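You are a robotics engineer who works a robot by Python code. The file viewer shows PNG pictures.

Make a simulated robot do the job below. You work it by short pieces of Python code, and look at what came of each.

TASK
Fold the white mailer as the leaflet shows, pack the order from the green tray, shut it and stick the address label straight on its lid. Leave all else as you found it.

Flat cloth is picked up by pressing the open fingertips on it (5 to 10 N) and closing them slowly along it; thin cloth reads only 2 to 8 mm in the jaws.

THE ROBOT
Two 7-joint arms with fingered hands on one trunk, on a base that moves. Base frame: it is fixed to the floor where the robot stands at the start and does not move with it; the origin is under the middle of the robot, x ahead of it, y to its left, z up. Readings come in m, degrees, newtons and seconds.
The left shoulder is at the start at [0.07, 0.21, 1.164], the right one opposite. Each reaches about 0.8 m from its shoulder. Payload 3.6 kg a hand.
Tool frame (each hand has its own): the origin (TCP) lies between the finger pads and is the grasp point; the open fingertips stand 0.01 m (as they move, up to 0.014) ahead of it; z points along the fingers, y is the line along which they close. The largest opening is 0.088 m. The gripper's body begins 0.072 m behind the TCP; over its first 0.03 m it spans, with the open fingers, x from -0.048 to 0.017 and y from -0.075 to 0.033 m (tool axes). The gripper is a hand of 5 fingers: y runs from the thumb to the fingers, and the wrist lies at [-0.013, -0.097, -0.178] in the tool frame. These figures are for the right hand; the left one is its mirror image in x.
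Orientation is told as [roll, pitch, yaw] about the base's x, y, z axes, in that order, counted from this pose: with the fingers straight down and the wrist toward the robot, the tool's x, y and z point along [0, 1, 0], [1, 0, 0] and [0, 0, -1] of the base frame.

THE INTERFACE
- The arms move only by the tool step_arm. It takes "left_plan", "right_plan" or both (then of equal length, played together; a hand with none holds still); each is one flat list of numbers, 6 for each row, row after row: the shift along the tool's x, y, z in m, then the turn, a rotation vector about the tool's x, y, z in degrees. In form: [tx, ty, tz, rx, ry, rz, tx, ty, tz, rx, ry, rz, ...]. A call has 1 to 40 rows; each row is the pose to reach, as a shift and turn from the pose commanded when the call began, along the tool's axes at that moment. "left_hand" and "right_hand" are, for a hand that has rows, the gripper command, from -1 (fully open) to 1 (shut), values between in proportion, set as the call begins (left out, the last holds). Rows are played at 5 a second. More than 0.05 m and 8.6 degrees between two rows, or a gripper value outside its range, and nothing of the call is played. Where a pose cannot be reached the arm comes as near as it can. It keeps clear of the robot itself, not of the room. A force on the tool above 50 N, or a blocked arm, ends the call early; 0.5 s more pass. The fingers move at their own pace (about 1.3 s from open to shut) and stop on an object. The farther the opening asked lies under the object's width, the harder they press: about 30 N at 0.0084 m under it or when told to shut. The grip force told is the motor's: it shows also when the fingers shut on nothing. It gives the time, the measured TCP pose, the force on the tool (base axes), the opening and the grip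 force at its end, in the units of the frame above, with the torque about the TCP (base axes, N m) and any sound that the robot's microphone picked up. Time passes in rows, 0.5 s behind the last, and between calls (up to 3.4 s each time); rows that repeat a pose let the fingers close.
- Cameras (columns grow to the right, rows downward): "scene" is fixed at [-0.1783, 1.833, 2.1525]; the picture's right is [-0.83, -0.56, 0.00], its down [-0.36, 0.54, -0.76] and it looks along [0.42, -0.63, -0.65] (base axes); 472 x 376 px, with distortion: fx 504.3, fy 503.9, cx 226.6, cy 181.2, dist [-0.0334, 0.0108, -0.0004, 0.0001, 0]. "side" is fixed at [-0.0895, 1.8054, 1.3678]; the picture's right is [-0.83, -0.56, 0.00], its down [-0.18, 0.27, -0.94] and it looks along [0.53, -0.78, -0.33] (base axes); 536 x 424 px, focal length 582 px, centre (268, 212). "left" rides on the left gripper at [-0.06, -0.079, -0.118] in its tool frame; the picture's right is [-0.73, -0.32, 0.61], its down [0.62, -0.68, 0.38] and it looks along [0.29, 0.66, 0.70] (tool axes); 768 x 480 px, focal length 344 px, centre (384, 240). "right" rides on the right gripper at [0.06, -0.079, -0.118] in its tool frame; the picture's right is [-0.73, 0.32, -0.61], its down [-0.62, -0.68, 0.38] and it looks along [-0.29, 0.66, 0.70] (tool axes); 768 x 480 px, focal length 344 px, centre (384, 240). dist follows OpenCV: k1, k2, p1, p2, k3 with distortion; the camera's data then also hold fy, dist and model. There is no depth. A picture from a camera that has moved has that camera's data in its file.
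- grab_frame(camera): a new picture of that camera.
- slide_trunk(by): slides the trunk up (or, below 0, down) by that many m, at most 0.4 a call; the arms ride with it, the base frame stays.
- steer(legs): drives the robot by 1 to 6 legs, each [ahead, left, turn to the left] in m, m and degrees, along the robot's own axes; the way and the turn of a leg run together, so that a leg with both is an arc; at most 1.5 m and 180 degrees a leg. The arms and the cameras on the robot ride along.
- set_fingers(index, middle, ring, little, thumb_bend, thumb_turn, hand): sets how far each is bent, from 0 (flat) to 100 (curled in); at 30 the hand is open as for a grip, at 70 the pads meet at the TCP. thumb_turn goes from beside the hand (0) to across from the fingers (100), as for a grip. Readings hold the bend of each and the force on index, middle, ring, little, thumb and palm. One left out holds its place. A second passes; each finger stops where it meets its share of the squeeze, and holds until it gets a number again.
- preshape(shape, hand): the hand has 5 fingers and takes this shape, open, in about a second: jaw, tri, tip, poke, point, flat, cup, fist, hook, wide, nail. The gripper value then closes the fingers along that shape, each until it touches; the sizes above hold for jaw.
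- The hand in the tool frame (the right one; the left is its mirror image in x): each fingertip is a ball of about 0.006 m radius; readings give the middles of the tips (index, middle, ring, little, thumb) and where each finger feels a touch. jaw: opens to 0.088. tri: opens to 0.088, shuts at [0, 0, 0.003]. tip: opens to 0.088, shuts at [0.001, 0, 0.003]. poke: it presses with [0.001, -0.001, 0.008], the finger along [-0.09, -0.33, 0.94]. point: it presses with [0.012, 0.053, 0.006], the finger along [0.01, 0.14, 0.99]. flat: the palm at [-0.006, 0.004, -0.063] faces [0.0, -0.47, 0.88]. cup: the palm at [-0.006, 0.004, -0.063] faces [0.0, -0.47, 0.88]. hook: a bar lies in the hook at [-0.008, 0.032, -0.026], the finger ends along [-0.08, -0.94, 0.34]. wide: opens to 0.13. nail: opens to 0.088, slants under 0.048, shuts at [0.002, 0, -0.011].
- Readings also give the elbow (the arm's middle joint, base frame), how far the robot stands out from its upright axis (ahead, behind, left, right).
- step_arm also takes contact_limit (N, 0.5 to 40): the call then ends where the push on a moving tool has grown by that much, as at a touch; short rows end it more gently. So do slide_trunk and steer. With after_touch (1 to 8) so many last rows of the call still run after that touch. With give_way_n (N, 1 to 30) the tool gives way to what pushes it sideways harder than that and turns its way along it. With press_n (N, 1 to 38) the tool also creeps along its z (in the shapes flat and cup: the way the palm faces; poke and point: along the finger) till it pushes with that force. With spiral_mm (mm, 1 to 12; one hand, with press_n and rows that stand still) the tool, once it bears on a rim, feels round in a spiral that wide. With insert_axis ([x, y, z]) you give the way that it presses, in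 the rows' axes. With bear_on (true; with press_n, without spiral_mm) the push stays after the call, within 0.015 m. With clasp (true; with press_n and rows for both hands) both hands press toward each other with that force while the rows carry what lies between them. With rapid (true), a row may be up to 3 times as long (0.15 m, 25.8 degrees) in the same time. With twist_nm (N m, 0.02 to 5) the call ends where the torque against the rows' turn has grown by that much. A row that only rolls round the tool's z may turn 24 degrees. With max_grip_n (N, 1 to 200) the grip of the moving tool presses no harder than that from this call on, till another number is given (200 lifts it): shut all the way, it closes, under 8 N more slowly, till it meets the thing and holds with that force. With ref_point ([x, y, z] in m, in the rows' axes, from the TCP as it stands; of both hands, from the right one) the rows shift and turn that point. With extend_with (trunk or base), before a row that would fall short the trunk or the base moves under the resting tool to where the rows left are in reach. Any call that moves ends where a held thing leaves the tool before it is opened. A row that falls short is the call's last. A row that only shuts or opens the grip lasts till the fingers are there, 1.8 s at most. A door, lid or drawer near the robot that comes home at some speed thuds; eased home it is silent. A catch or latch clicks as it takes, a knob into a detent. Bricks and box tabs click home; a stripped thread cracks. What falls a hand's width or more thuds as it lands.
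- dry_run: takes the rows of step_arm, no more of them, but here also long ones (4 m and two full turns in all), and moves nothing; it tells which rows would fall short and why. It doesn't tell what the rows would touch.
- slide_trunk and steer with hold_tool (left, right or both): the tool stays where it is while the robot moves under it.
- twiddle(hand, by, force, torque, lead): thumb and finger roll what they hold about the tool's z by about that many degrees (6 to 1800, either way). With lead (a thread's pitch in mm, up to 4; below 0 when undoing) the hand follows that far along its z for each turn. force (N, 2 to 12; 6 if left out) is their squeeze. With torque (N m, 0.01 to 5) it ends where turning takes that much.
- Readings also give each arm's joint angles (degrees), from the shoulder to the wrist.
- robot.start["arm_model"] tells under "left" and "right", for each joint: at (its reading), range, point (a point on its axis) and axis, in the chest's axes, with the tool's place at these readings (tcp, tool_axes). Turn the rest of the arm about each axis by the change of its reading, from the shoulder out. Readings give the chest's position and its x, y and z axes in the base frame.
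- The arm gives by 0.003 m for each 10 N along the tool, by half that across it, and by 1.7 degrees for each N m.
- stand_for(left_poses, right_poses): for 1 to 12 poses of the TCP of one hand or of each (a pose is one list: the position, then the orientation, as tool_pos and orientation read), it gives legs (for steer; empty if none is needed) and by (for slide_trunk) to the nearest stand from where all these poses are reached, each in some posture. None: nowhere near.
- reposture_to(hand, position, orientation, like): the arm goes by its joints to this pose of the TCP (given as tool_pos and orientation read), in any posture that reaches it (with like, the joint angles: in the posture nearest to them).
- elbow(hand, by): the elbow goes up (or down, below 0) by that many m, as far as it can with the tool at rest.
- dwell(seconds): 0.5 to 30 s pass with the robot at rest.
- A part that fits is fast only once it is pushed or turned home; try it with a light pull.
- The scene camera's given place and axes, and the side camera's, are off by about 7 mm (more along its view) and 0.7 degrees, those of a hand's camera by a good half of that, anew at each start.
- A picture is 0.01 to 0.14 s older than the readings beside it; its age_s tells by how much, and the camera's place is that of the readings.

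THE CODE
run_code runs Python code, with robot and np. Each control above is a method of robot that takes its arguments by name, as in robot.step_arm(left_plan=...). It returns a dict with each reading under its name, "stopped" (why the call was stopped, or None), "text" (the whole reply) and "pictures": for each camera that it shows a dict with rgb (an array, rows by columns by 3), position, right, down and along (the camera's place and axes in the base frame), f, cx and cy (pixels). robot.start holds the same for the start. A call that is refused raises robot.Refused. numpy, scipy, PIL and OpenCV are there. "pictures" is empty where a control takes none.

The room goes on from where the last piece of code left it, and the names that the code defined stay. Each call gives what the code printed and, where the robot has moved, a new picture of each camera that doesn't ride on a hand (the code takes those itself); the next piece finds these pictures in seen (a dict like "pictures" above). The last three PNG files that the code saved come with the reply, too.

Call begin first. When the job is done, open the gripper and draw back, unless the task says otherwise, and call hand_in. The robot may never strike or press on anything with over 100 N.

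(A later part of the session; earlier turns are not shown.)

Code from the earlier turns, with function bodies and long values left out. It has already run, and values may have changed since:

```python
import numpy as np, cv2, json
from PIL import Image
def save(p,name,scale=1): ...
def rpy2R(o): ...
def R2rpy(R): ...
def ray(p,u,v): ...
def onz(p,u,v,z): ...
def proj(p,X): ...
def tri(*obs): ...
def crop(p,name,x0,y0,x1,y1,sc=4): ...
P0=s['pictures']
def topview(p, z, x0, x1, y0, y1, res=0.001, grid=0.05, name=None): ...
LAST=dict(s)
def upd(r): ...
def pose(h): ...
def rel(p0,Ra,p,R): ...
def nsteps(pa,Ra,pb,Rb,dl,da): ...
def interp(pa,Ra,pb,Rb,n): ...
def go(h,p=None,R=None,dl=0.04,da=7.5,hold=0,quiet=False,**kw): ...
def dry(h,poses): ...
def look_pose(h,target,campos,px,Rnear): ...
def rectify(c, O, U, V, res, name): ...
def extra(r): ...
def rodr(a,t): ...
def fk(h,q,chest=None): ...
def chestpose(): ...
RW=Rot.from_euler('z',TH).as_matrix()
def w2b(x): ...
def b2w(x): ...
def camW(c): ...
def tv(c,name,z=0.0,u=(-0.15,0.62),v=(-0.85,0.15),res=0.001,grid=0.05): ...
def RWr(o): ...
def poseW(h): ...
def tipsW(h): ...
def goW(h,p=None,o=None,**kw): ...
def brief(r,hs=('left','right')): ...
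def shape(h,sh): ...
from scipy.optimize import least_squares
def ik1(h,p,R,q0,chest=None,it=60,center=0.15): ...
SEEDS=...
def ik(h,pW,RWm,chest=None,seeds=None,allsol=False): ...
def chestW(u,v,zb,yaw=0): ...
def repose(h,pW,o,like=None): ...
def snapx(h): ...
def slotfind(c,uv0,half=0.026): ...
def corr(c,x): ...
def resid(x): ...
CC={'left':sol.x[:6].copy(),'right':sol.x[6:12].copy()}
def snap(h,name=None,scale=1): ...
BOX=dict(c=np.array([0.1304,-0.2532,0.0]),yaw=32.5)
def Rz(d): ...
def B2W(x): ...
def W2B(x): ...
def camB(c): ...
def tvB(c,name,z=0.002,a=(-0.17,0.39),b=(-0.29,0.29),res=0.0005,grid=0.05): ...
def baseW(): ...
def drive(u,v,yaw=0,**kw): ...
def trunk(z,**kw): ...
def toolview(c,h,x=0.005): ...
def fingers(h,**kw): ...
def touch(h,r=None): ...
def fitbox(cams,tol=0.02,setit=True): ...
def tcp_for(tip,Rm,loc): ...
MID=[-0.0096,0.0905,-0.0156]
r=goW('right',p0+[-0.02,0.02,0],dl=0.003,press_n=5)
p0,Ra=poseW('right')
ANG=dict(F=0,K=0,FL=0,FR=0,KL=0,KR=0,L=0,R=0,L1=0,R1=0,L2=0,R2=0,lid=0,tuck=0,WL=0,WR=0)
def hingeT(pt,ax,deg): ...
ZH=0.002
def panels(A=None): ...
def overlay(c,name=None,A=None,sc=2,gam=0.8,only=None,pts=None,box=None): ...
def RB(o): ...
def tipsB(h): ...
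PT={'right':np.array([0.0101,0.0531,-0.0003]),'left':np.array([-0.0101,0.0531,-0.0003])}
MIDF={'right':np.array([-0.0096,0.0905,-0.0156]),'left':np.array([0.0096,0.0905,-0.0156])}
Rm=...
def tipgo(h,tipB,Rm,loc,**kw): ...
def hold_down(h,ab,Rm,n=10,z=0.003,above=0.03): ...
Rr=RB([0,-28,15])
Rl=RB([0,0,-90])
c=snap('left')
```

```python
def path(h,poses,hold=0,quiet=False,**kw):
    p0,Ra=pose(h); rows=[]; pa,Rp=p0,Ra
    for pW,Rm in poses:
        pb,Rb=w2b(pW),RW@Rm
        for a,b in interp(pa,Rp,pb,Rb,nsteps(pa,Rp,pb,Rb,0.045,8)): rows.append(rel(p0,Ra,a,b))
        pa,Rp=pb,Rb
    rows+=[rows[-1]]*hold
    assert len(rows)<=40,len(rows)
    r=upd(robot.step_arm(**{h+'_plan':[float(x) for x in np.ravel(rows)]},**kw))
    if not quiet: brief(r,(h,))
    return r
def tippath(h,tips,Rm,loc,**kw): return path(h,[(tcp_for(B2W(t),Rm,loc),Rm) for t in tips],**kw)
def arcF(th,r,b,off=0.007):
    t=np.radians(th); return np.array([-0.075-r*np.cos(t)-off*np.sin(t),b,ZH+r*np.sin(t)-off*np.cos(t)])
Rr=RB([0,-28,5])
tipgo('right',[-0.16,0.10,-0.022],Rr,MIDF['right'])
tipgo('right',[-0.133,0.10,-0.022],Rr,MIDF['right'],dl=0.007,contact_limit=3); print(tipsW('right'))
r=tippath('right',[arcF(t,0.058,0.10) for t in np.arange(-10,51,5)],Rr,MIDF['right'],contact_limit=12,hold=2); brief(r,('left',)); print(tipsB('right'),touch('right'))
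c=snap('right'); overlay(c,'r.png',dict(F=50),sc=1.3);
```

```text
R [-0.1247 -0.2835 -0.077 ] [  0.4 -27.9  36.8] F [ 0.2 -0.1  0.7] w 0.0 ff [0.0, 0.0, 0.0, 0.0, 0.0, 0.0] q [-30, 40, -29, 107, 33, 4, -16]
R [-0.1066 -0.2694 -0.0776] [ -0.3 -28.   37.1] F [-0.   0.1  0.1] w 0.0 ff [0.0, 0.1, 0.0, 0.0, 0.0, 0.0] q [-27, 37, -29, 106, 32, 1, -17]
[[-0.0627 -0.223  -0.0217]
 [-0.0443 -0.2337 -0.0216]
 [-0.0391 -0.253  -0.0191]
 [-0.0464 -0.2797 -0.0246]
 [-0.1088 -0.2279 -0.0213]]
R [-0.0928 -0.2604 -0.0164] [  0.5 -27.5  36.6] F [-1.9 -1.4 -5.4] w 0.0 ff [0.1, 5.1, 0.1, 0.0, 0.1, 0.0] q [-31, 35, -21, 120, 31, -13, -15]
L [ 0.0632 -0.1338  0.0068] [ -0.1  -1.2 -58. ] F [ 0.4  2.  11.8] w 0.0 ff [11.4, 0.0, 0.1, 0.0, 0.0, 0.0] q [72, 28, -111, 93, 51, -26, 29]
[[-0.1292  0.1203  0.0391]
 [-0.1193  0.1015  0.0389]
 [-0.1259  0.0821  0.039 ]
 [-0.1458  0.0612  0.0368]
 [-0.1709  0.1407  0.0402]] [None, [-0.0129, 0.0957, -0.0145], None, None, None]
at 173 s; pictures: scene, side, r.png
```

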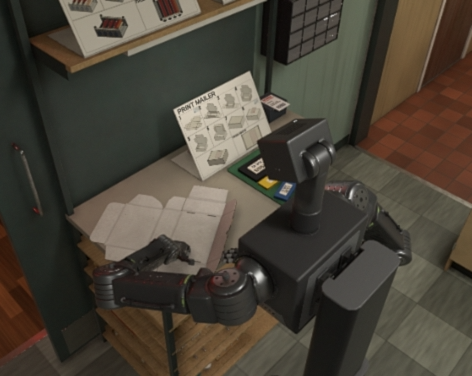

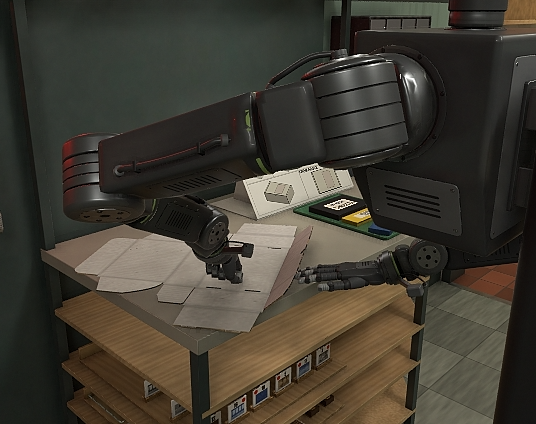

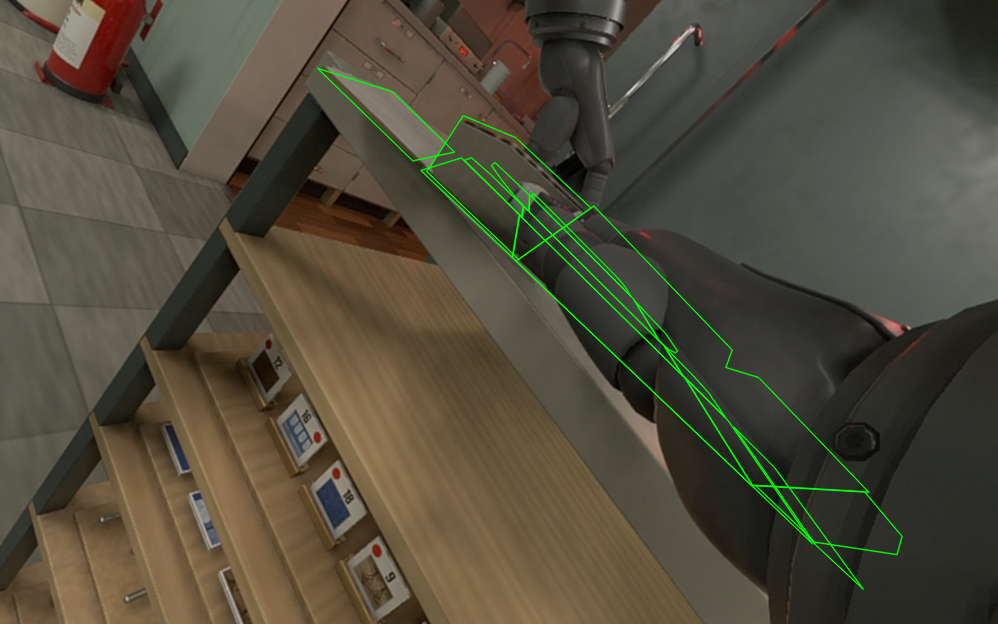

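```python
goW('left',hold=4,press_n=16,bear_on=True)
r=tippath('right',[arcF(t,0.056,0.10) for t in np.arange(55,101,5)],Rr,MIDF['right'],contact_limit=12,hold=2); print(tipsB('right')[1],touch('right'))
r=tippath('right',[arcF(t,0.05,0.10) for t in np.arange(90,39,-10)],Rr,MIDF['right'],hold=2)
tipgo('right',[-0.2,0.10,0.05],Rr,MIDF['right'])
c=snap('left'); overlay(c,'l.png',dict(F=70),sc=1.3);
c=snap('side'); overlay(c,'s.png',dict(F=70),sc=4,box=(150,200,350,350));
```

```text
L [ 0.0644 -0.1352  0.0046] [ -0.1  -1.6 -58. ] F [-1.6  1.5 14.8] w 0.0806 ff [14.4, 0.0, 0.1, 0.0, 0.0, 0.0] q [72, 28, -111, 92, 51, -26, 29]
R [-0.0519 -0.2373  0.0064] [ -0.2 -29.1  37. ] F [-1.4 -2.   0.7] w 0.0 ff [0.0, 0.8, 3.3, 0.1, 0.1, 0.1] q [-24, 29, -21, 120, 30, -21, -16]
[-0.0728  0.0986  0.0758] [None, [-0.0112, 0.0944, -0.0218], [-0.0307, 0.0878, -0.0195], None, None]
R [-0.0921 -0.2647 -0.0271] [ -0.4 -28.8  37.3] F [-3.8 -2.2  2.4] w 0.0806 ff [4.8, 15.2, 7.9, 0.0, 0.0, 0.0] q [-30, 36, -22, 117, 33, -9, -17]
R [-0.1599 -0.3007 -0.007 ] [  0.4 -26.7  36.9] F [ 0.7 -0.4  0.2] w 0.0806 ff [0.2, 0.0, 0.1, 0.0, 0.1, 0.0] q [-48, 44, -14, 126, 33, -3, -15]
at 182 s; pictures: scene, side, l.png, s.png
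```

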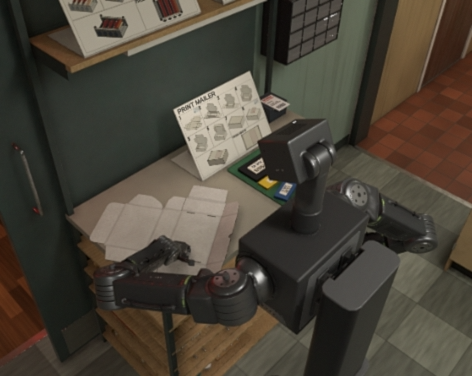

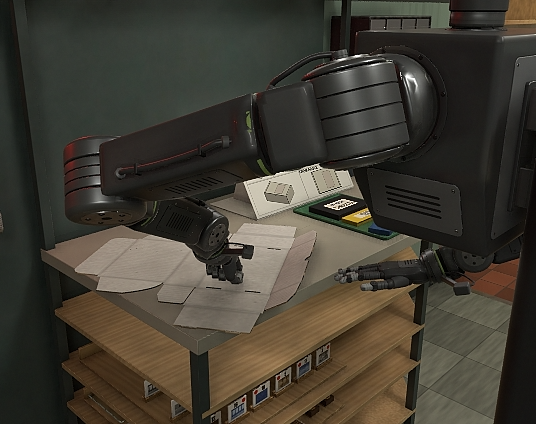

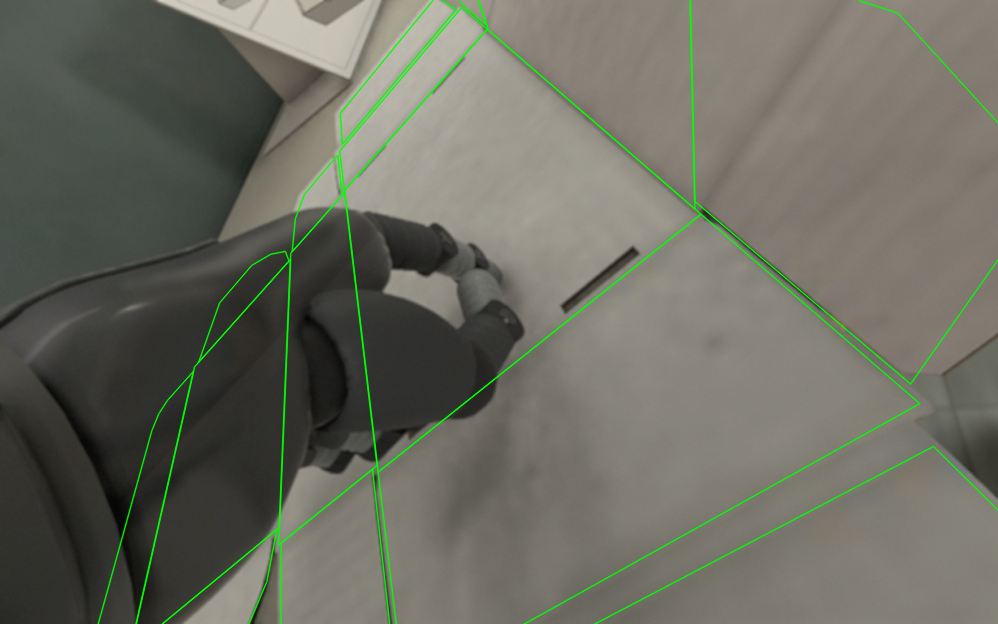

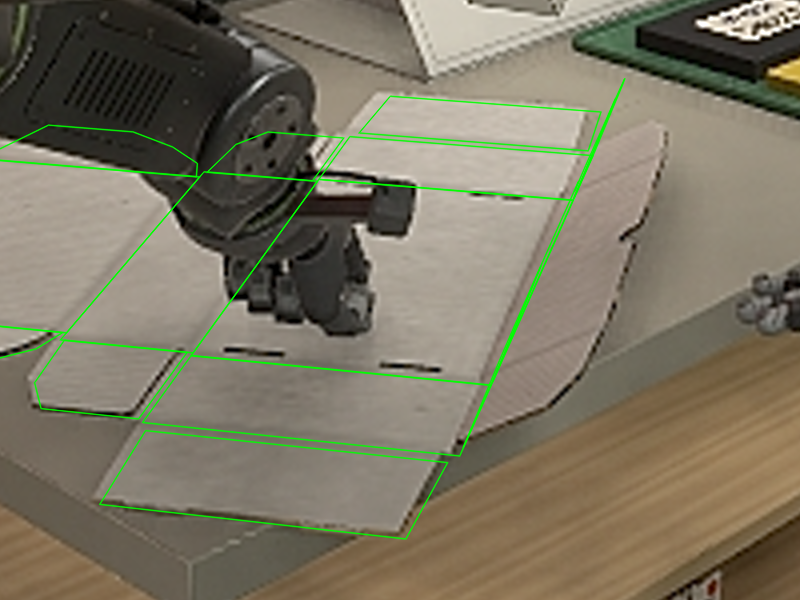

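```python
keep=dict(BOX); BOX.update(c=np.array([0.1314,-0.2528,0]),yaw=32.5)
ptsB=[(-0.068,0.26),(0.068,0.26),(0.068,-0.26),(-0.068,-0.26),(0.0395,0.11),(-0.0395,0.11),(0.0395,-0.11),(-0.0395,-0.11),(0.262,0.166)]
X=[B2W([a,b,0.003]) for a,b in ptsB]+[np.array([-0.02,0.007,0])]
BOX.update(keep)
uv=np.array([(757,991),(527,967),(732,669),(891,679),(645,859),(761,869),(724,734),(824,742),(296,864),(595,1022)])/3-0.33
f=lambda x: np.r_[(proj(camW(corr(P0['side'],x)),np.array(X))-uv).ravel(),x[:3]/0.007*0.5,x[3:]/0.012*0.5]
so=least_squares(f,np.zeros(6),x_scale=0.001); print(so.x,so.fun[:-6].std()); CC['side']=so.x
uv=np.array([(586,892),(460,874),(581,554),(683,567),(523,769),(592,780),(574,635),(637,643),(319,773),(499,919)])/3-0.33
f=lambda x: np.r_[(proj(camW(corr(P0['scene'],x)),np.array(X))-uv).ravel(),x[:3]/0.007*0.5,x[3:]/0.012*0.5]
so=least_squares(f,np.zeros(6),x_scale=0.001); print(so.x,so.fun[:-6].std()); CC['scene']=so.x
c=snap('side'); overlay(c,'s.png',dict(F=35),sc=4,box=(150,200,350,350));
def rake(h,b=30):
    upd(robot.preshape(shape='jaw',hand=h)); upd(robot.set_fingers(hand=h,index=b,middle=b,ring=b,little=b,thumb_turn=0,thumb_bend=30)); r=upd(robot.dwell(seconds=0.8)); print(h,r[h+'_bend'],r[h+'_fingertips'])
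tipgo('right',[-0.27,0.05,0.10],RB([0,-28,5]),MIDF['right'])
rake('right')
```

```text
[-0.0048 -0.0007 -0.0083 -0.0012  0.0068 -0.0026] 0.5377118619874346
[ 0.0009  0.0013 -0.0019 -0.0065  0.0074 -0.0048] 0.4873066677054057
R [-0.1936 -0.3869  0.0444] [ -0.1 -28.1  36.9] F [-0.1 -0.2 -0.5] w 0.0806 ff [0.1, 0.0, 0.0, 0.0, 0.1, 0.1] q [-52, 92, -33, 130, -99, -46, 138]
right [30.0, 30.0, 30.0, 29.0, 34.0, 13.0] [[0.0055, 0.0497, 0.0016], [-0.0087, 0.0501, 0.0027], [-0.0226, 0.0504, 0.0007], [-0.0368, 0.0486, -0.0171], [0.0879, -0.0306, -0.0537]]
at 188 s; pictures: scene, side, s.png
```

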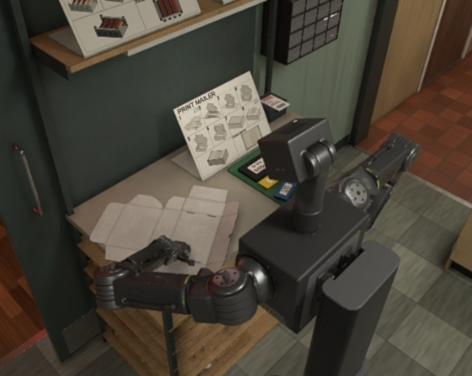

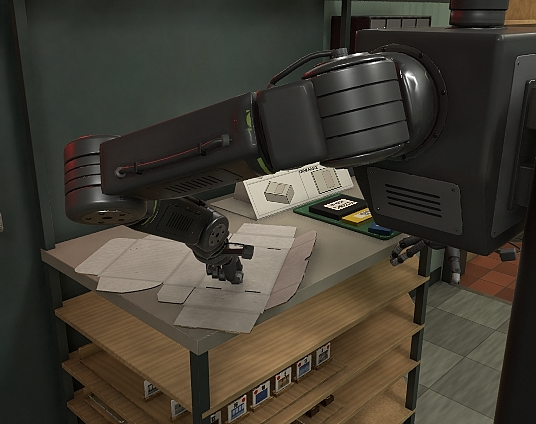

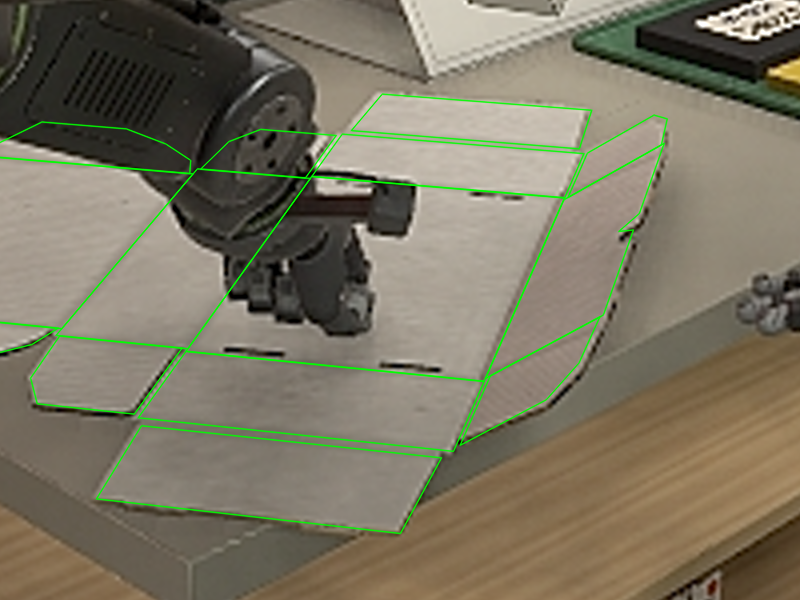

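```python
p0,Ra=poseW('left'); goW('left',p0+[0,0,0.12])
drive(-0.50,-0.22)
def rake(h,b=30):
    upd(robot.preshape(shape='flat',hand=h)); upd(robot.dwell(seconds=0.6)); upd(robot.set_fingers(hand=h,index=b,middle=b,ring=b,little=b)); r=upd(robot.dwell(seconds=0.5)); print(h,r[h+'_bend'],r[h+'_fingertips'])
rake('right')
Rr=RB([0,-30,0]); loc=np.array(LAST['right_fingertips'][1])
repose('right',tcp_for(B2W([-0.19,0.03,0.10]),Rr,loc),Rr,like=[10,35,-50,110,20,-30,10])
```

```text
L [ 0.067  -0.1395  0.1178] [  0.2   0.1 -57.9] F [-0.  -0.3 -0.5] w 0.0 ff [0.0, 0.1, 0.1, 0.1, 0.0, 0.0] q [86, 31, -108, 104, 64, -37, 28]
base [-0.501 -0.223  0.2  ] []
right [30.0, 30.0, 30.0, 33.0, 34.0, 22.0] [[0.0052, 0.0497, 0.0015], [-0.0088, 0.0495, 0.0043], [-0.023, 0.051, 0.0002], [-0.039, 0.0441, -0.0146], [0.0339, 0.0466, -0.0396]]
R [-0.0935 -0.339   0.0787] [  0.  -29.9  31.8] F [-0.5 -0.3  1.1] w 0.0355 ff [0.0, 0.0, 0.0, 0.1, 0.0, 0.0] q [-12, 44, -28, 130, 4, -29, 28]
at 198 s; pictures: scene, side
```

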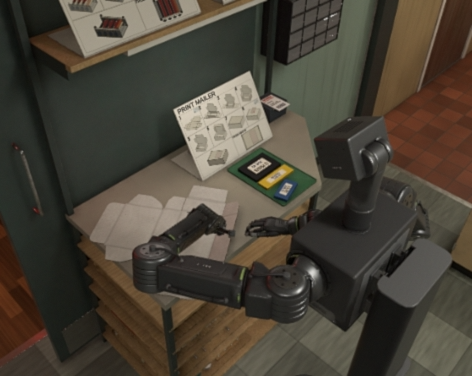

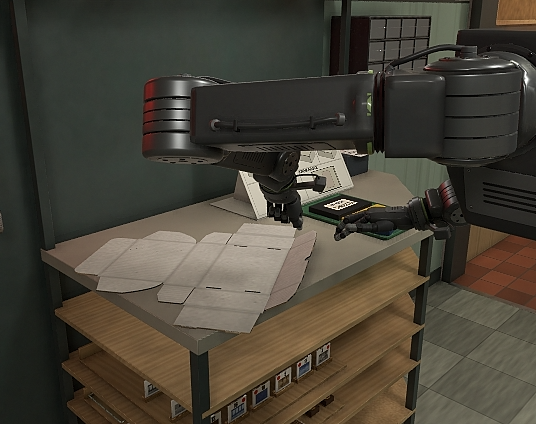

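```python
CHAIN=np.array([[0,0,0.0062],[0.003,-0.015,0.007],[0.002,-0.038,0.008],[-0.025,-0.071,0.010]])  # (dy,dz,radius) rel. to the tip, bend 30
def push2d(th,h,pitch,Lp=0.069,t=0.0015):
    # panel hinged at 0, lying toward -x at th=0; returns the tip's x at touch, for tip height h over the hinge
    c,s_=np.cos(np.radians(-pitch)),np.sin(np.radians(-pitch))
    pts=[]
    for i in range(len(CHAIN)-1):
        for f in np.linspace(0,1,12):
            q=CHAIN[i]*(1-f)+CHAIN[i+1]*f; pts.append([q[0]*c+q[1]*s_,q[0]*s_-q[1]*c,q[2]])
    pts=np.array(pts); d=np.array([-np.cos(np.radians(th)),np.sin(np.radians(th))])
    for x in np.arange(-0.12,0.1,0.0003):
        P=pts[:,:2]+[x,h]; tt=np.clip(P@d,0,Lp); dist=np.linalg.norm(P-tt[:,None]*d,axis=1)-pts[:,2]-t
        if dist.min()<0: return x
def foldpath(ths,pitch,r=0.047,hmin=0.012,Lp=0.069):
    out=[]
    for th in ths:
        t=np.radians(th); h=max(hmin,r*np.sin(t)-0.007*np.cos(t)); out.append((push2d(th,h,pitch,Lp),h))
    return out
Rl=RB([0,0,-90])
tipgo('left',[0.01,0.04,0.12],Rl,PT['left'],quiet=True)
hold_down('left',[0.01,0.04],Rl,n=15)
fp=foldpath(np.arange(30,106,5),-30); print(np.round(fp,3))
tips=[[-0.075+x,0.04,ZH+h] for x,h in fp]
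tipgo('right',np.array(tips[0])+[-0.03,0,0.0],Rr,loc,dl=0.02)
r=tippath('right',tips,Rr,loc,contact_limit=12,hold=2); print(tipsB('right')[1],tips[-1])
c=snap('side'); overlay(c,'s.png',dict(F=105),sc=4,box=(150,200,350,350));
t=tipsB('right')[1]
r=tippath('right',[t+[-0.01*i,0,0] for i in range(1,8)],Rr,loc,hold=2)
c=snap('side'); overlay(c,'s2.png',dict(F=75),sc=4,box=(150,200,350,350));
c=snap('left'); overlay(c,'l.png',dict(F=75),sc=1.3);
```

```text
L [ 0.0943 -0.1613  0.0061] [ -0.2  -1.1 -57.6] F [-1.3  4.2 13.8] w 0.0 ff [13.9, 0.0, 0.0, 0.0, 0.0, 0.0] q [69, 24, -102, 63, 101, -28, -30]
holder tip [0.008  0.0373 0.0074]
[[-0.063  0.017]
 [-0.059  0.021]
 [-0.055  0.025]
 [-0.05   0.028]
 [-0.045  0.032]
 [-0.04   0.034]
 [-0.035  0.037]
 [-0.03   0.04 ]
 [-0.025  0.042]
 [-0.02   0.044]
 [-0.016  0.045]
 [-0.012  0.046]
 [-0.008  0.047]
 [-0.003  0.047]
 [ 0.001  0.048]
 [ 0.005  0.047]]
R [-0.079  -0.3186 -0.0028] [  0.1 -30.   32. ] F [ 1.3 -0.8  0. ] w 0.0355 ff [0.0, 0.0, 0.1, 0.0, 0.0, 0.1] q [-10, 34, -33, 112, 0, -18, 25]
R [ 0.0007 -0.2702  0.0294] [  0.2 -30.2  31.9] F [-2.4 -1.8 -0.8] w 0.0349 ff [3.4, 0.0, 0.0, 0.0, 0.0, 0.1] q [8, 27, -40, 104, 5, -27, 23]
[-0.0724  0.0385  0.0518] [np.float64(-0.07020000000000219), 0.04, np.float64(0.049210247151303864)]
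R [-0.0585 -0.3064  0.0291] [ -0.2 -29.8  32.1] F [-0.1 -0.  -0.3] w 0.0353 ff [0.0, 0.1, 0.1, 0.0, 0.1, 0.0] q [-4, 34, -35, 115, 3, -26, 24]
at 215 s; pictures: scene, side, s.png, s2.png, l.png
```

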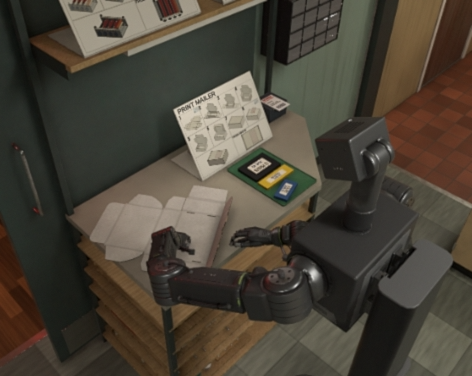

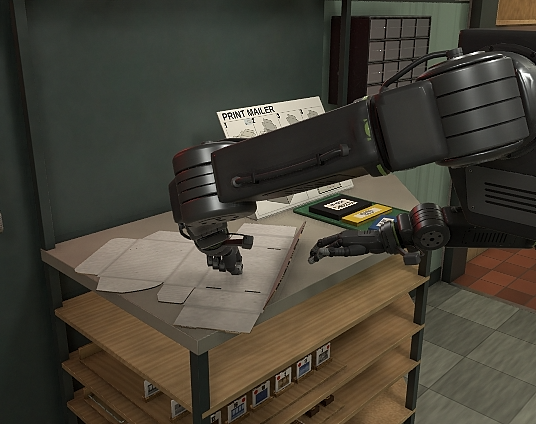

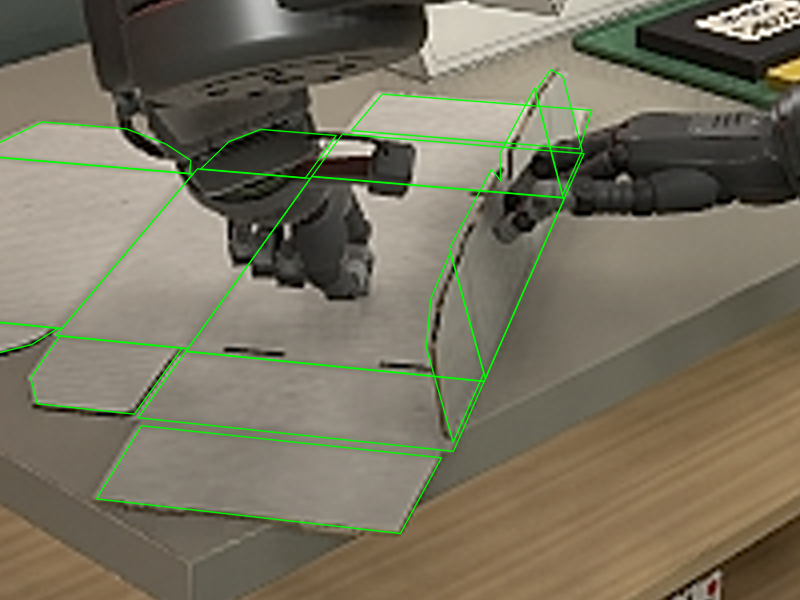

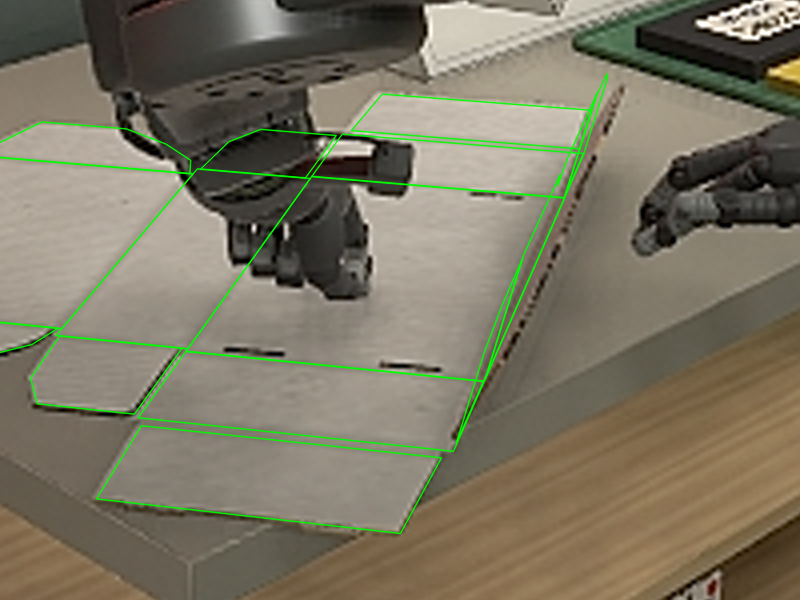

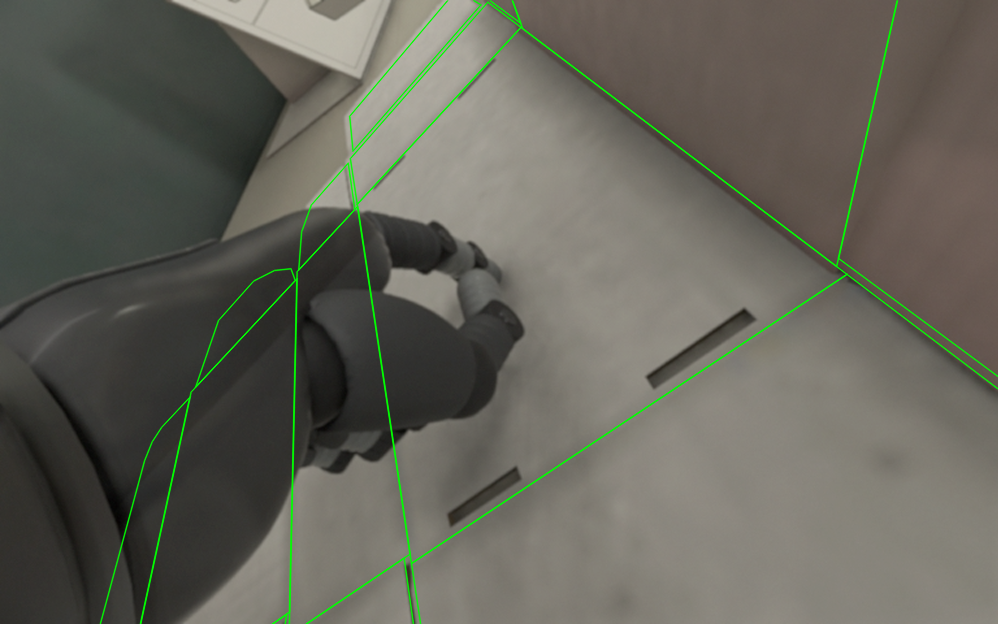

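```python
fp=foldpath(np.arange(60,136,5),-30,r=0.046)
tips=[[-0.075+x,0.04,ZH+h] for x,h in fp]
r=tippath('right',tips,Rr,loc,contact_limit=12,hold=2); print(tipsB('right')[1],tips[-1])
c=snap('side'); overlay(c,'s.png',dict(F=132),sc=4,box=(150,200,350,350));
r=tippath('right',tips[::-1][1:]+[np.array(tips[0])+[-0.04,0,0.01]],Rr,loc,hold=2)
c=snap('side'); overlay(c,'s2.png',dict(F=90),sc=4,box=(150,200,350,350));
```

```text
R [ 0.0197 -0.255   0.0231] [ -0.3 -30.6  32.3] F [-3.5 -1.6  5.9] w 0.0359 ff [0.0, 6.7, 0.0, 0.1, 0.0, 0.0] q [12, 24, -41, 98, 6, -25, 21]
[-0.0502  0.0366  0.0414] [np.float64(-0.04830000000000258), 0.04, np.float64(0.03947665940288703)]
R [-0.0673 -0.3124  0.0236] [  0.1 -29.3  31.8] F [ 0.3  0.4 -0.6] w 0.036 ff [0.0, 0.0, 0.0, 0.1, 0.0, 0.0] q [-6, 36, -35, 115, 1, -24, 26]
at 224 s; pictures: scene, side, s.png, s2.png
```

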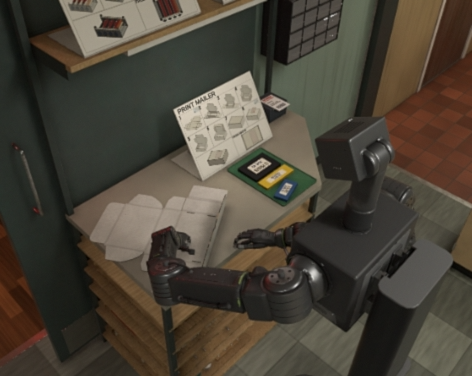

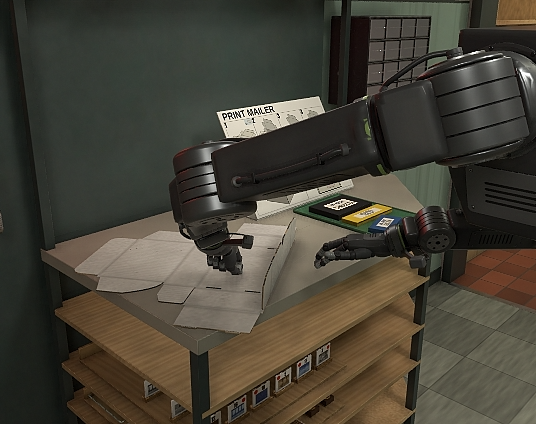

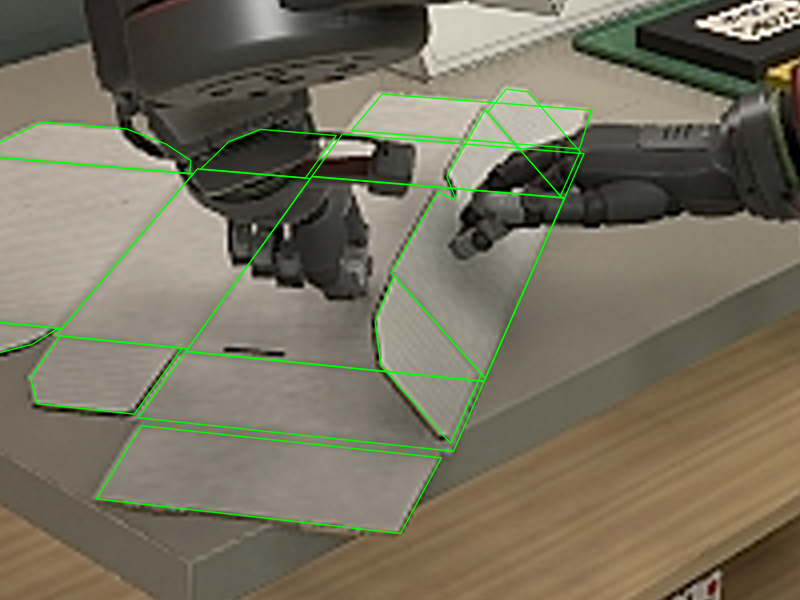

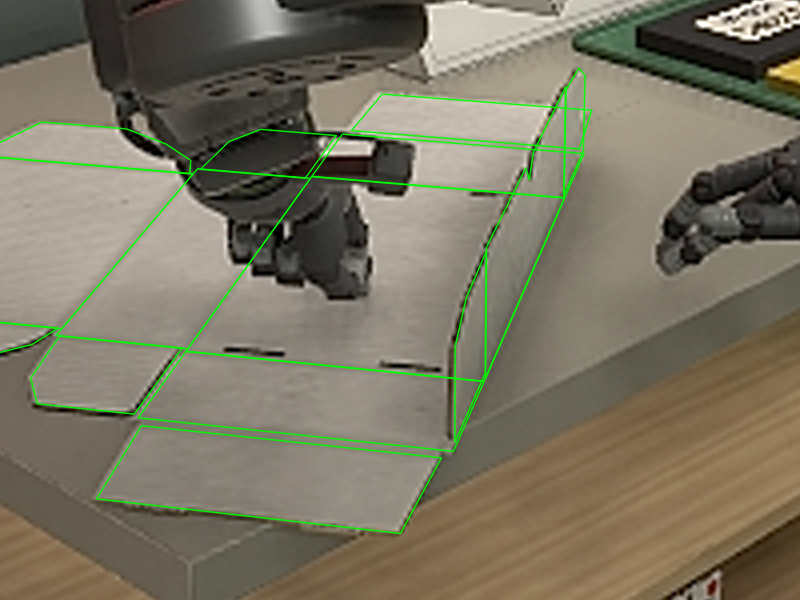

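```python
ANG['F']=91
p0,Ra=poseW('left'); goW('left',p0+[0,0,0.12],quiet=True); goW('left',[0.05,0.12,0.2],[0,0,-45])
tipgo('right',[-0.15,0.0,0.14],RB([0,-20,0]),loc,quiet=True)
shape('right','jaw')
goW('right',B2W([-0.075,0.005,0.12]),RB([0,0,0]),right_hand=-0.1,hold=3)
c=snap('right'); overlay(c,'r.png',sc=1.3); c=snap('left'); fitbox([c],setit=False)
```

```text
L [0.0531 0.1203 0.1983] [  0.1  -0.3 -45.4] F [-1.  -0.3  0. ] w 0.0809 ff [0.0, 0.0, 0.0, 0.0, 0.0, 0.1] q [87, 68, -95, 87, 110, -50, -36]
right jaw [31.0, 30.0, 30.0, 31.0, 32.0, 92.0] [[0.0045, 0.0487, 0.0025], [-0.0086, 0.05, 0.0036], [-0.0228, 0.0513, 0.0003], [-0.0368, 0.0469, -0.0151], [0.0069, -0.0454, 0.0021]]
R [ 0.0591 -0.2825  0.1235] [ 0.2  0.1 31.9] F [ 0.1  0.1 -0.9] w 0.0484 ff [0.0, 0.0, 0.1, 0.0, 0.0, 0.0] q [44, 26, -49, 98, 39, -72, 19]
box [ 0.1284 -0.2491] 32.04 n 3 err [0.0008 0.0009 0.0015]
at 233 s; pictures: scene, side, r.png
```

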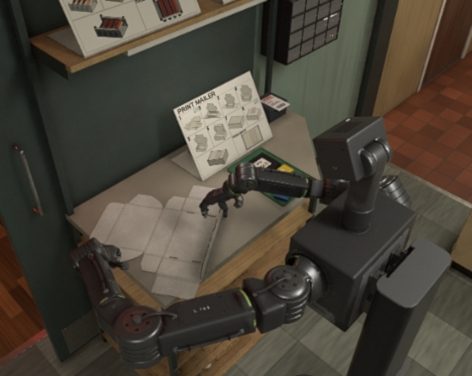

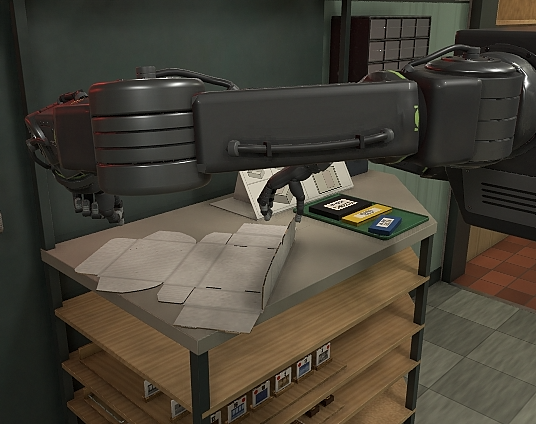

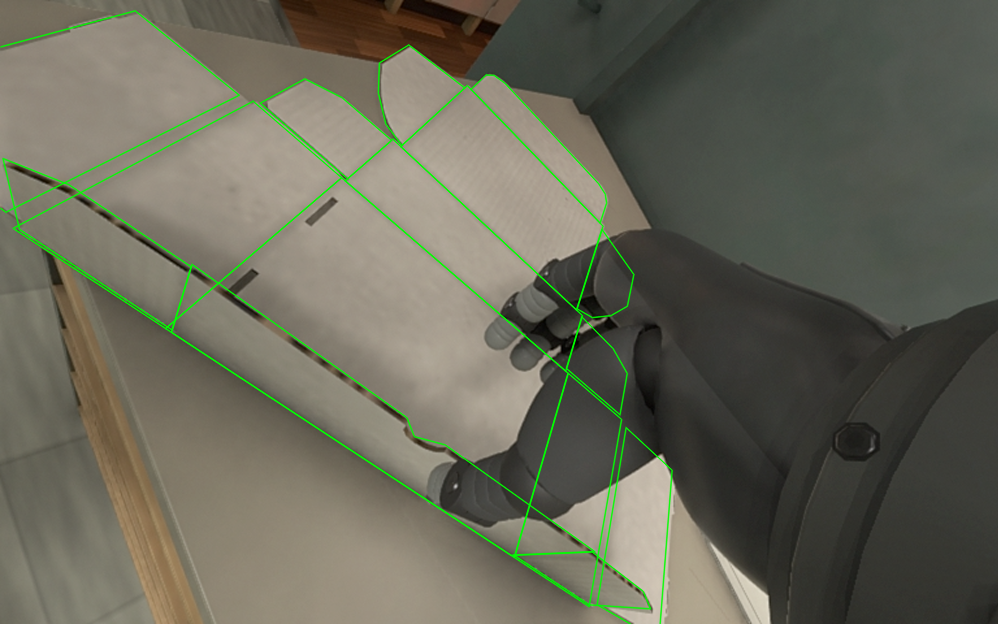

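```python
BOX['c']=np.array([0.127,-0.2485,0])
goW('right',B2W([-0.075,0.005,0.03]),RB([0,0,0]),dl=0.015,contact_limit=4)
goW('right',right_hand=1,max_grip_n=15,hold=6); print(tipsB('right'))
p0,Ra=poseW('right'); d=np.array([0.10,-0.115,0])-BOX['c']
r=goW('right',p0+d,dl=0.008,contact_limit=8,hold=2); brief(r,('left',))
BOX['c']=BOX['c']+(poseW('right')[0]-p0)*[1,1,0]
c=snap('left'); fitbox([c],setit=False); overlay(c,'l.png',sc=1.3);
```

```text
R [ 0.0631 -0.2823  0.0276] [-0.3  0.  31.9] F [ 0.3 -0.8 -0.2] w 0.0484 ff [0.0, 0.0, 0.0, 0.1, 0.1, 0.0] q [38, 24, -52, 87, 33, -59, 15]
R [ 0.0631 -0.2822  0.0276] [-0.3  0.  32. ] F [0.3 0.5 0.2] w 0.0001 ff [7.9, 4.4, 1.5, 0.7, 14.4, 0.0] q [38, 24, -52, 87, 33, -59, 15]
[[-0.067   0.0099  0.0247]
 [-0.0683 -0.0033  0.0245]
 [-0.0693 -0.0183  0.0283]
 [-0.0713 -0.0312  0.0381]
 [-0.0782  0.007   0.0242]]
R [ 0.0367 -0.1496  0.0291] [-0.3  0.  32. ] F [ 0.3 -0.6  0.2] w 0.0001 ff [9.1, 4.7, 0.4, 0.0, 14.2, 0.1] q [39, 6, -58, 80, 20, -63, 26]
L [0.0534 0.1201 0.1991] [  0.1  -0.3 -45.4] F [0.9 0.4 0.1] w 0.0809 ff [0.0, 0.0, 0.0, 0.0, 0.0, 0.1] q [91, 69, -99, 88, 111, -49, -36]
box [ 0.1647 -0.0716] 0.0 n 1 err [0.]
at 246 s; pictures: scene, side, l.png
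```

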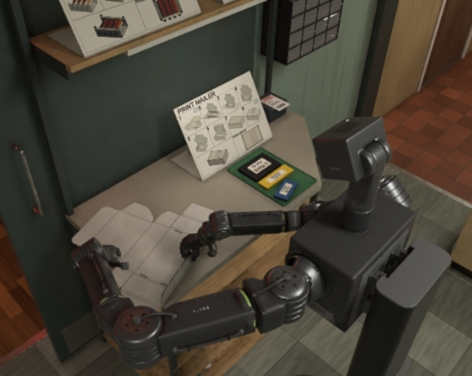

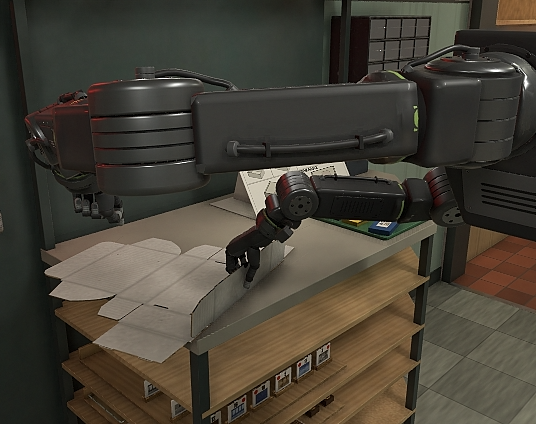

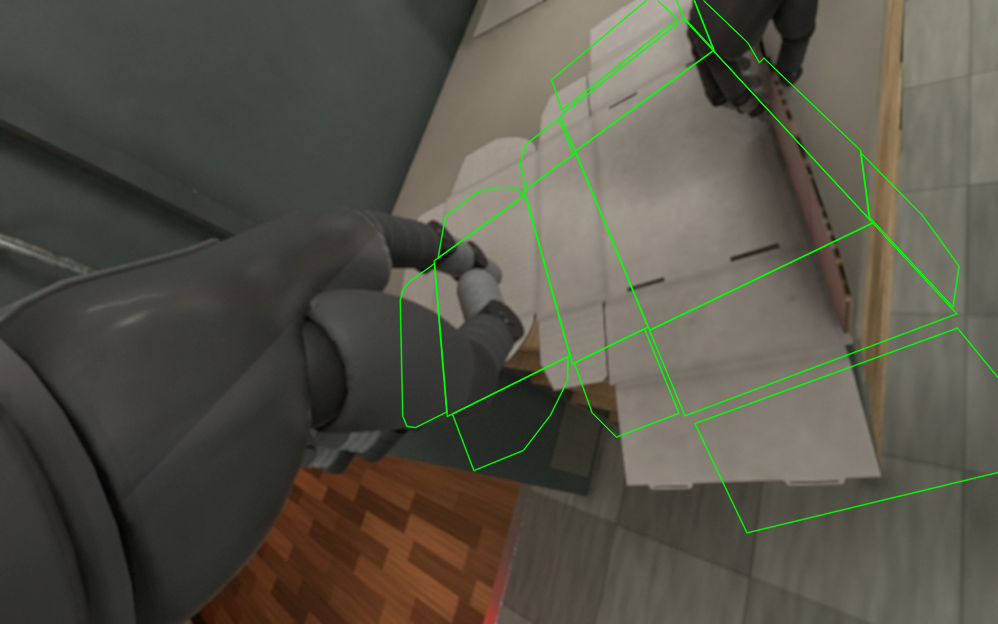

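```python
for px in [(645/1.3,284/1.3),(755/1.3,252/1.3),(623/1.3,100/1.3)]: print(onz(camW(c),*px,0.002))
a_=onz(camW(c),645/1.3,284/1.3,0.002); b_=onz(camW(c),755/1.3,252/1.3,0.002); c_=onz(camW(c),623/1.3,100/1.3,0.002)
BOX['yaw']=np.degrees(np.arctan2(*(a_-c_)[1::-1]))-90; BOX['c']=(b_+c_)/2*[1,1,0]; print(BOX)
fitbox([c],tol=0.008); print(W2B(poseW('right')[0]))
tv(c,'t1.png',u=(-0.1,0.45),v=(-0.35,0.25),res=0.0007)
print(B2W([0.13,0.10,0]),B2W([0.08,0,0]))
```

```text
[ 0.114  -0.0165  0.002 ]
[ 0.0381 -0.0406  0.002 ]
[ 0.1817 -0.2265  0.002 ]
{'c': array([ 0.1099, -0.1336,  0.    ]), 'yaw': np.float64(17.855914659719417)}
box [ 0.1108 -0.1321] 17.87 n 4 err [0.0012 0.001  0.0023 0.0044]
[-0.0759  0.0061  0.0291]
[0.2039 0.003  0.    ] [ 0.187  -0.1076  0.    ]
at 246 s; pictures: t1.png
```

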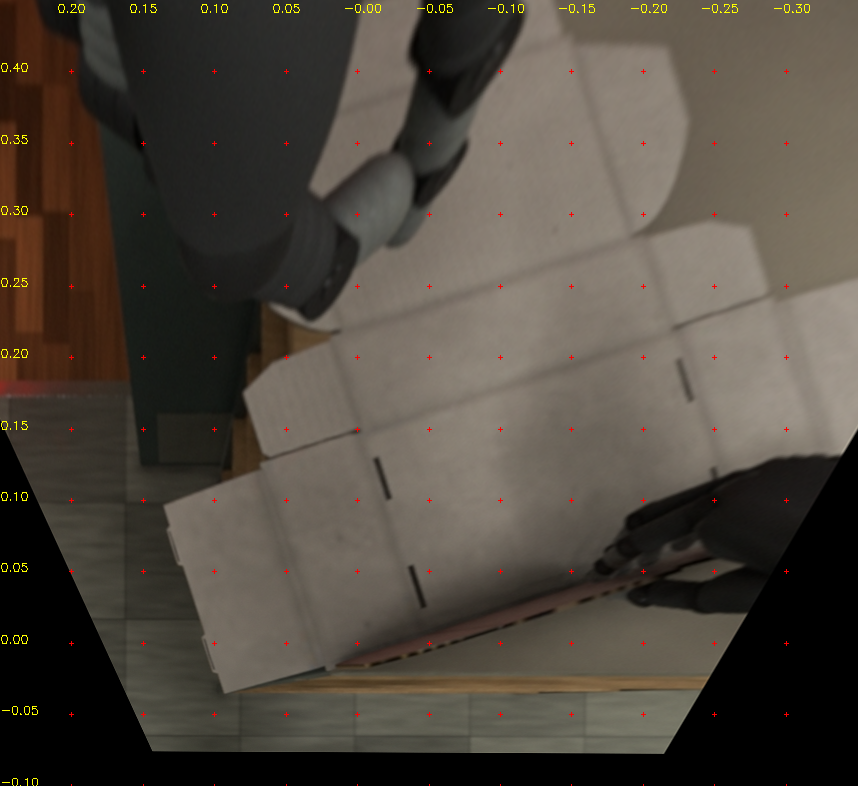

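```python
p0,Ra=poseW('right')
r=goW('right',p0,[0,0,46],da=1.5,hold=3)
g=B2W([-0.075,0.006,0]); BOX['yaw']=31; BOX['c']=g-Rz(31)@np.array([-0.075,0.006,0])
c=snap('left'); fitbox([c],tol=0.02); overlay(c,'l.png',sc=1.3); print(B2W([0.13,0.10,0]),B2W([0.08,0,0]))
```

```text
R [ 0.0368 -0.1495  0.0296] [-0.1 -0.1 45.4] F [-0.4  0.2  0.5] w 0.0001 ff [10.8, 3.8, 0.0, 0.1, 14.3, 0.0] q [42, 9, -59, 78, 33, -58, 10]
box [ 0.1086 -0.1216] 27.7 n 4 err [0.0004 0.0011 0.0034 0.0035]
[0.1772 0.0274 0.    ] [ 0.1794 -0.0844  0.    ]
at 249 s; pictures: scene, side, l.png
```

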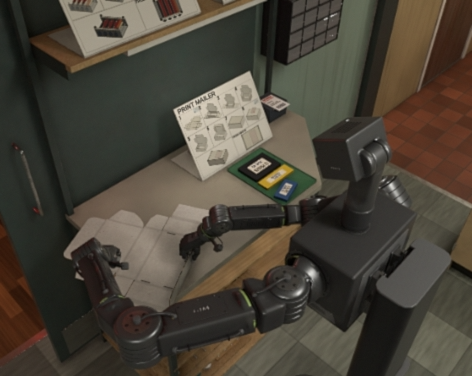

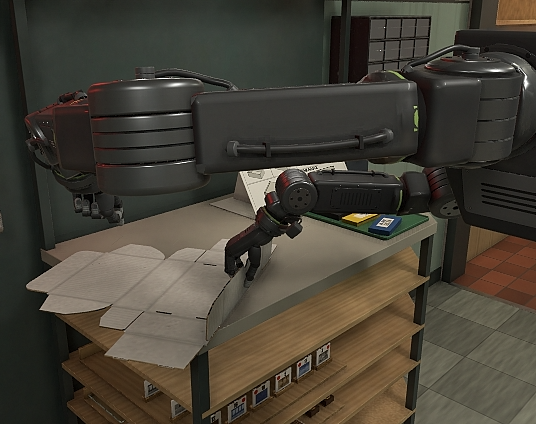

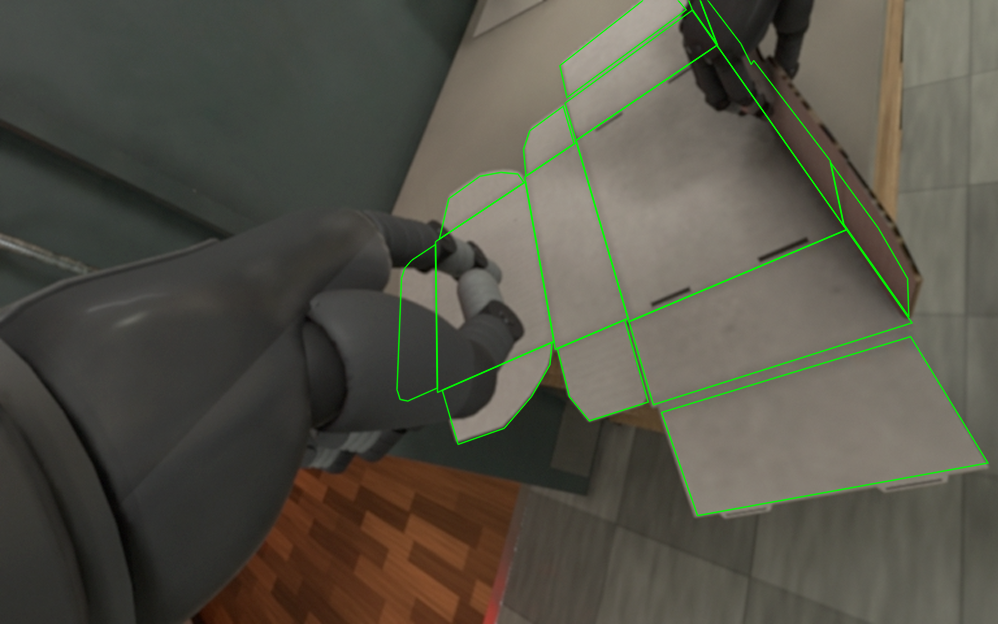

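```python
goW('right',right_hand=-0.1,hold=5,quiet=True)
p0,Ra=poseW('right'); goW('right',p0+[0,0,0.11],RB([0,0,5]),dl=0.02)
c=snap('left'); fitbox([c],tol=0.008)
FT=np.array([0,0.88,0.47]); FT/=np.linalg.norm(FT); NT=np.array([0,-FT[2],FT[1]])
def flatR(f,n):
    f=np.array(f,float); f/=np.linalg.norm(f); n=np.array(n,float); n=n-f*(f@n); n/=np.linalg.norm(n)
    return Rz(BOX['yaw'])@np.c_[f,n,np.cross(f,n)]@np.c_[FT,NT,np.cross(FT,NT)].T
def backpose(th,up=True,r=0.058,b=0.099,tau=12,off=0.007,thR=None):
    t=np.radians(th); d=np.array([np.cos(t),0,np.sin(t)]); m=np.array([-np.sin(t),0,np.cos(t)])
    tip=np.array([0.075,b,ZH])+r*d-off*m
    if thR is not None: t=np.radians(thR); m=np.array([-np.sin(t),0,np.cos(t)])
    ta=np.radians(tau); f=np.array([0,-np.cos(ta),0])+m*np.sin(ta)
    Rm=flatR(f,m if up else -m); return tcp_for(B2W(tip),Rm,MIDF['left']),Rm
def ikseq(h,poses,ch,seeds=None):
    best=None
    for q0 in (seeds or SEEDS):
        q=q0; mm=999; qs=[]
        for pW,Rm in poses:
            q,err,m,pts=ik1(h,w2b(pW),RW@Rm,q,ch,it=40 if not qs else 20)
            if err>0.003: mm=-100*err; break
            mm=min(mm,m); qs.append(np.round(q).astype(int).tolist())
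        if best is None or mm>best[0]: best=(round(float(mm),1),qs[:1]+qs[-1:])
    return best
Rh=RB([0,0,0]); ph=[(tcp_for(B2W([-0.015,0.04,0.009]),Rh,[-0.009,0.05,0.003]),Rh)]
for st in [(-0.38,-0.05,1.15,0),(-0.36,0.0,1.12,-15),(-0.36,0.08,1.15,-20),(-0.36,0.0,1.2,-10)]:
    ch=chestW(*st); print(st,'R',ikseq('right',ph,ch,SEEDS[2:4]+[[50,30,-70,80,60,-40,0]]))
    for up in (True,False): print('   ',up,ikseq('left',[backpose(t,up) for t in (0,35,70,100,133)],ch,SEEDS[1:]))
```

```text
R [ 0.0373 -0.1503  0.1369] [ 0.2 -0.1 32.7] F [-0.6 -0.   0.5] w 0.048 ff [0.0, 0.0, 0.0, 0.0, 0.0, 0.0] q [57, 13, -67, 92, 35, -73, 37]
box [ 0.1068 -0.1216] 27.02 n 4 err [0.0005 0.0007 0.0009 0.0003]
(-0.38, -0.05, 1.15, 0) R (10.2, [[70, 44, -94, 132, 34, -71, 69], [70, 44, -94, 132, 34, -71, 69]])
    True (-1.7, [])
    False (33.6, [[50, 49, -88, 80, 9, 30, 49], [4, 41, -28, 110, -32, 21, -60]])
(-0.36, 0.0, 1.12, -15) R (15.3, [[79, 36, -96, 129, 44, -64, 60], [79, 36, -96, 129, 44, -64, 60]])
    True (2.0, [[-2, 11, 9, 80, 145, -72, 62], [3, 62, -19, 121, 112, -48, -8]])
    False (15.8, [[-4, 52, -20, 103, -52, 24, 93], [-22, 26, 2, 128, -74, 24, -27]])
(-0.36, 0.08, 1.15, -20) R (20.4, [[65, 44, -85, 124, 47, -59, 38], [65, 44, -85, 124, 47, -59, 38]])
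    True (9.0, [[17, 42, -58, 76, -144, -71, 9], [94, 64, -134, 121, -147, -13, -95]])
    False (19.2, [[11, 56, -47, 102, 11, 9, 35], [-18, 28, -13, 125, -66, 8, -43]])
(-0.36, 0.0, 1.2, -10) R (15.8, [[54, 42, -85, 126, 29, -65, 52], [54, 42, -85, 126, 29, -65, 52]])
    True (-1.3, [])
    False (32.4, [[27, 52, -69, 84, 11, 26, 37], [-14, 31, -15, 112, -37, 23, -69]])
at 254 s; pictures: scene, side
```

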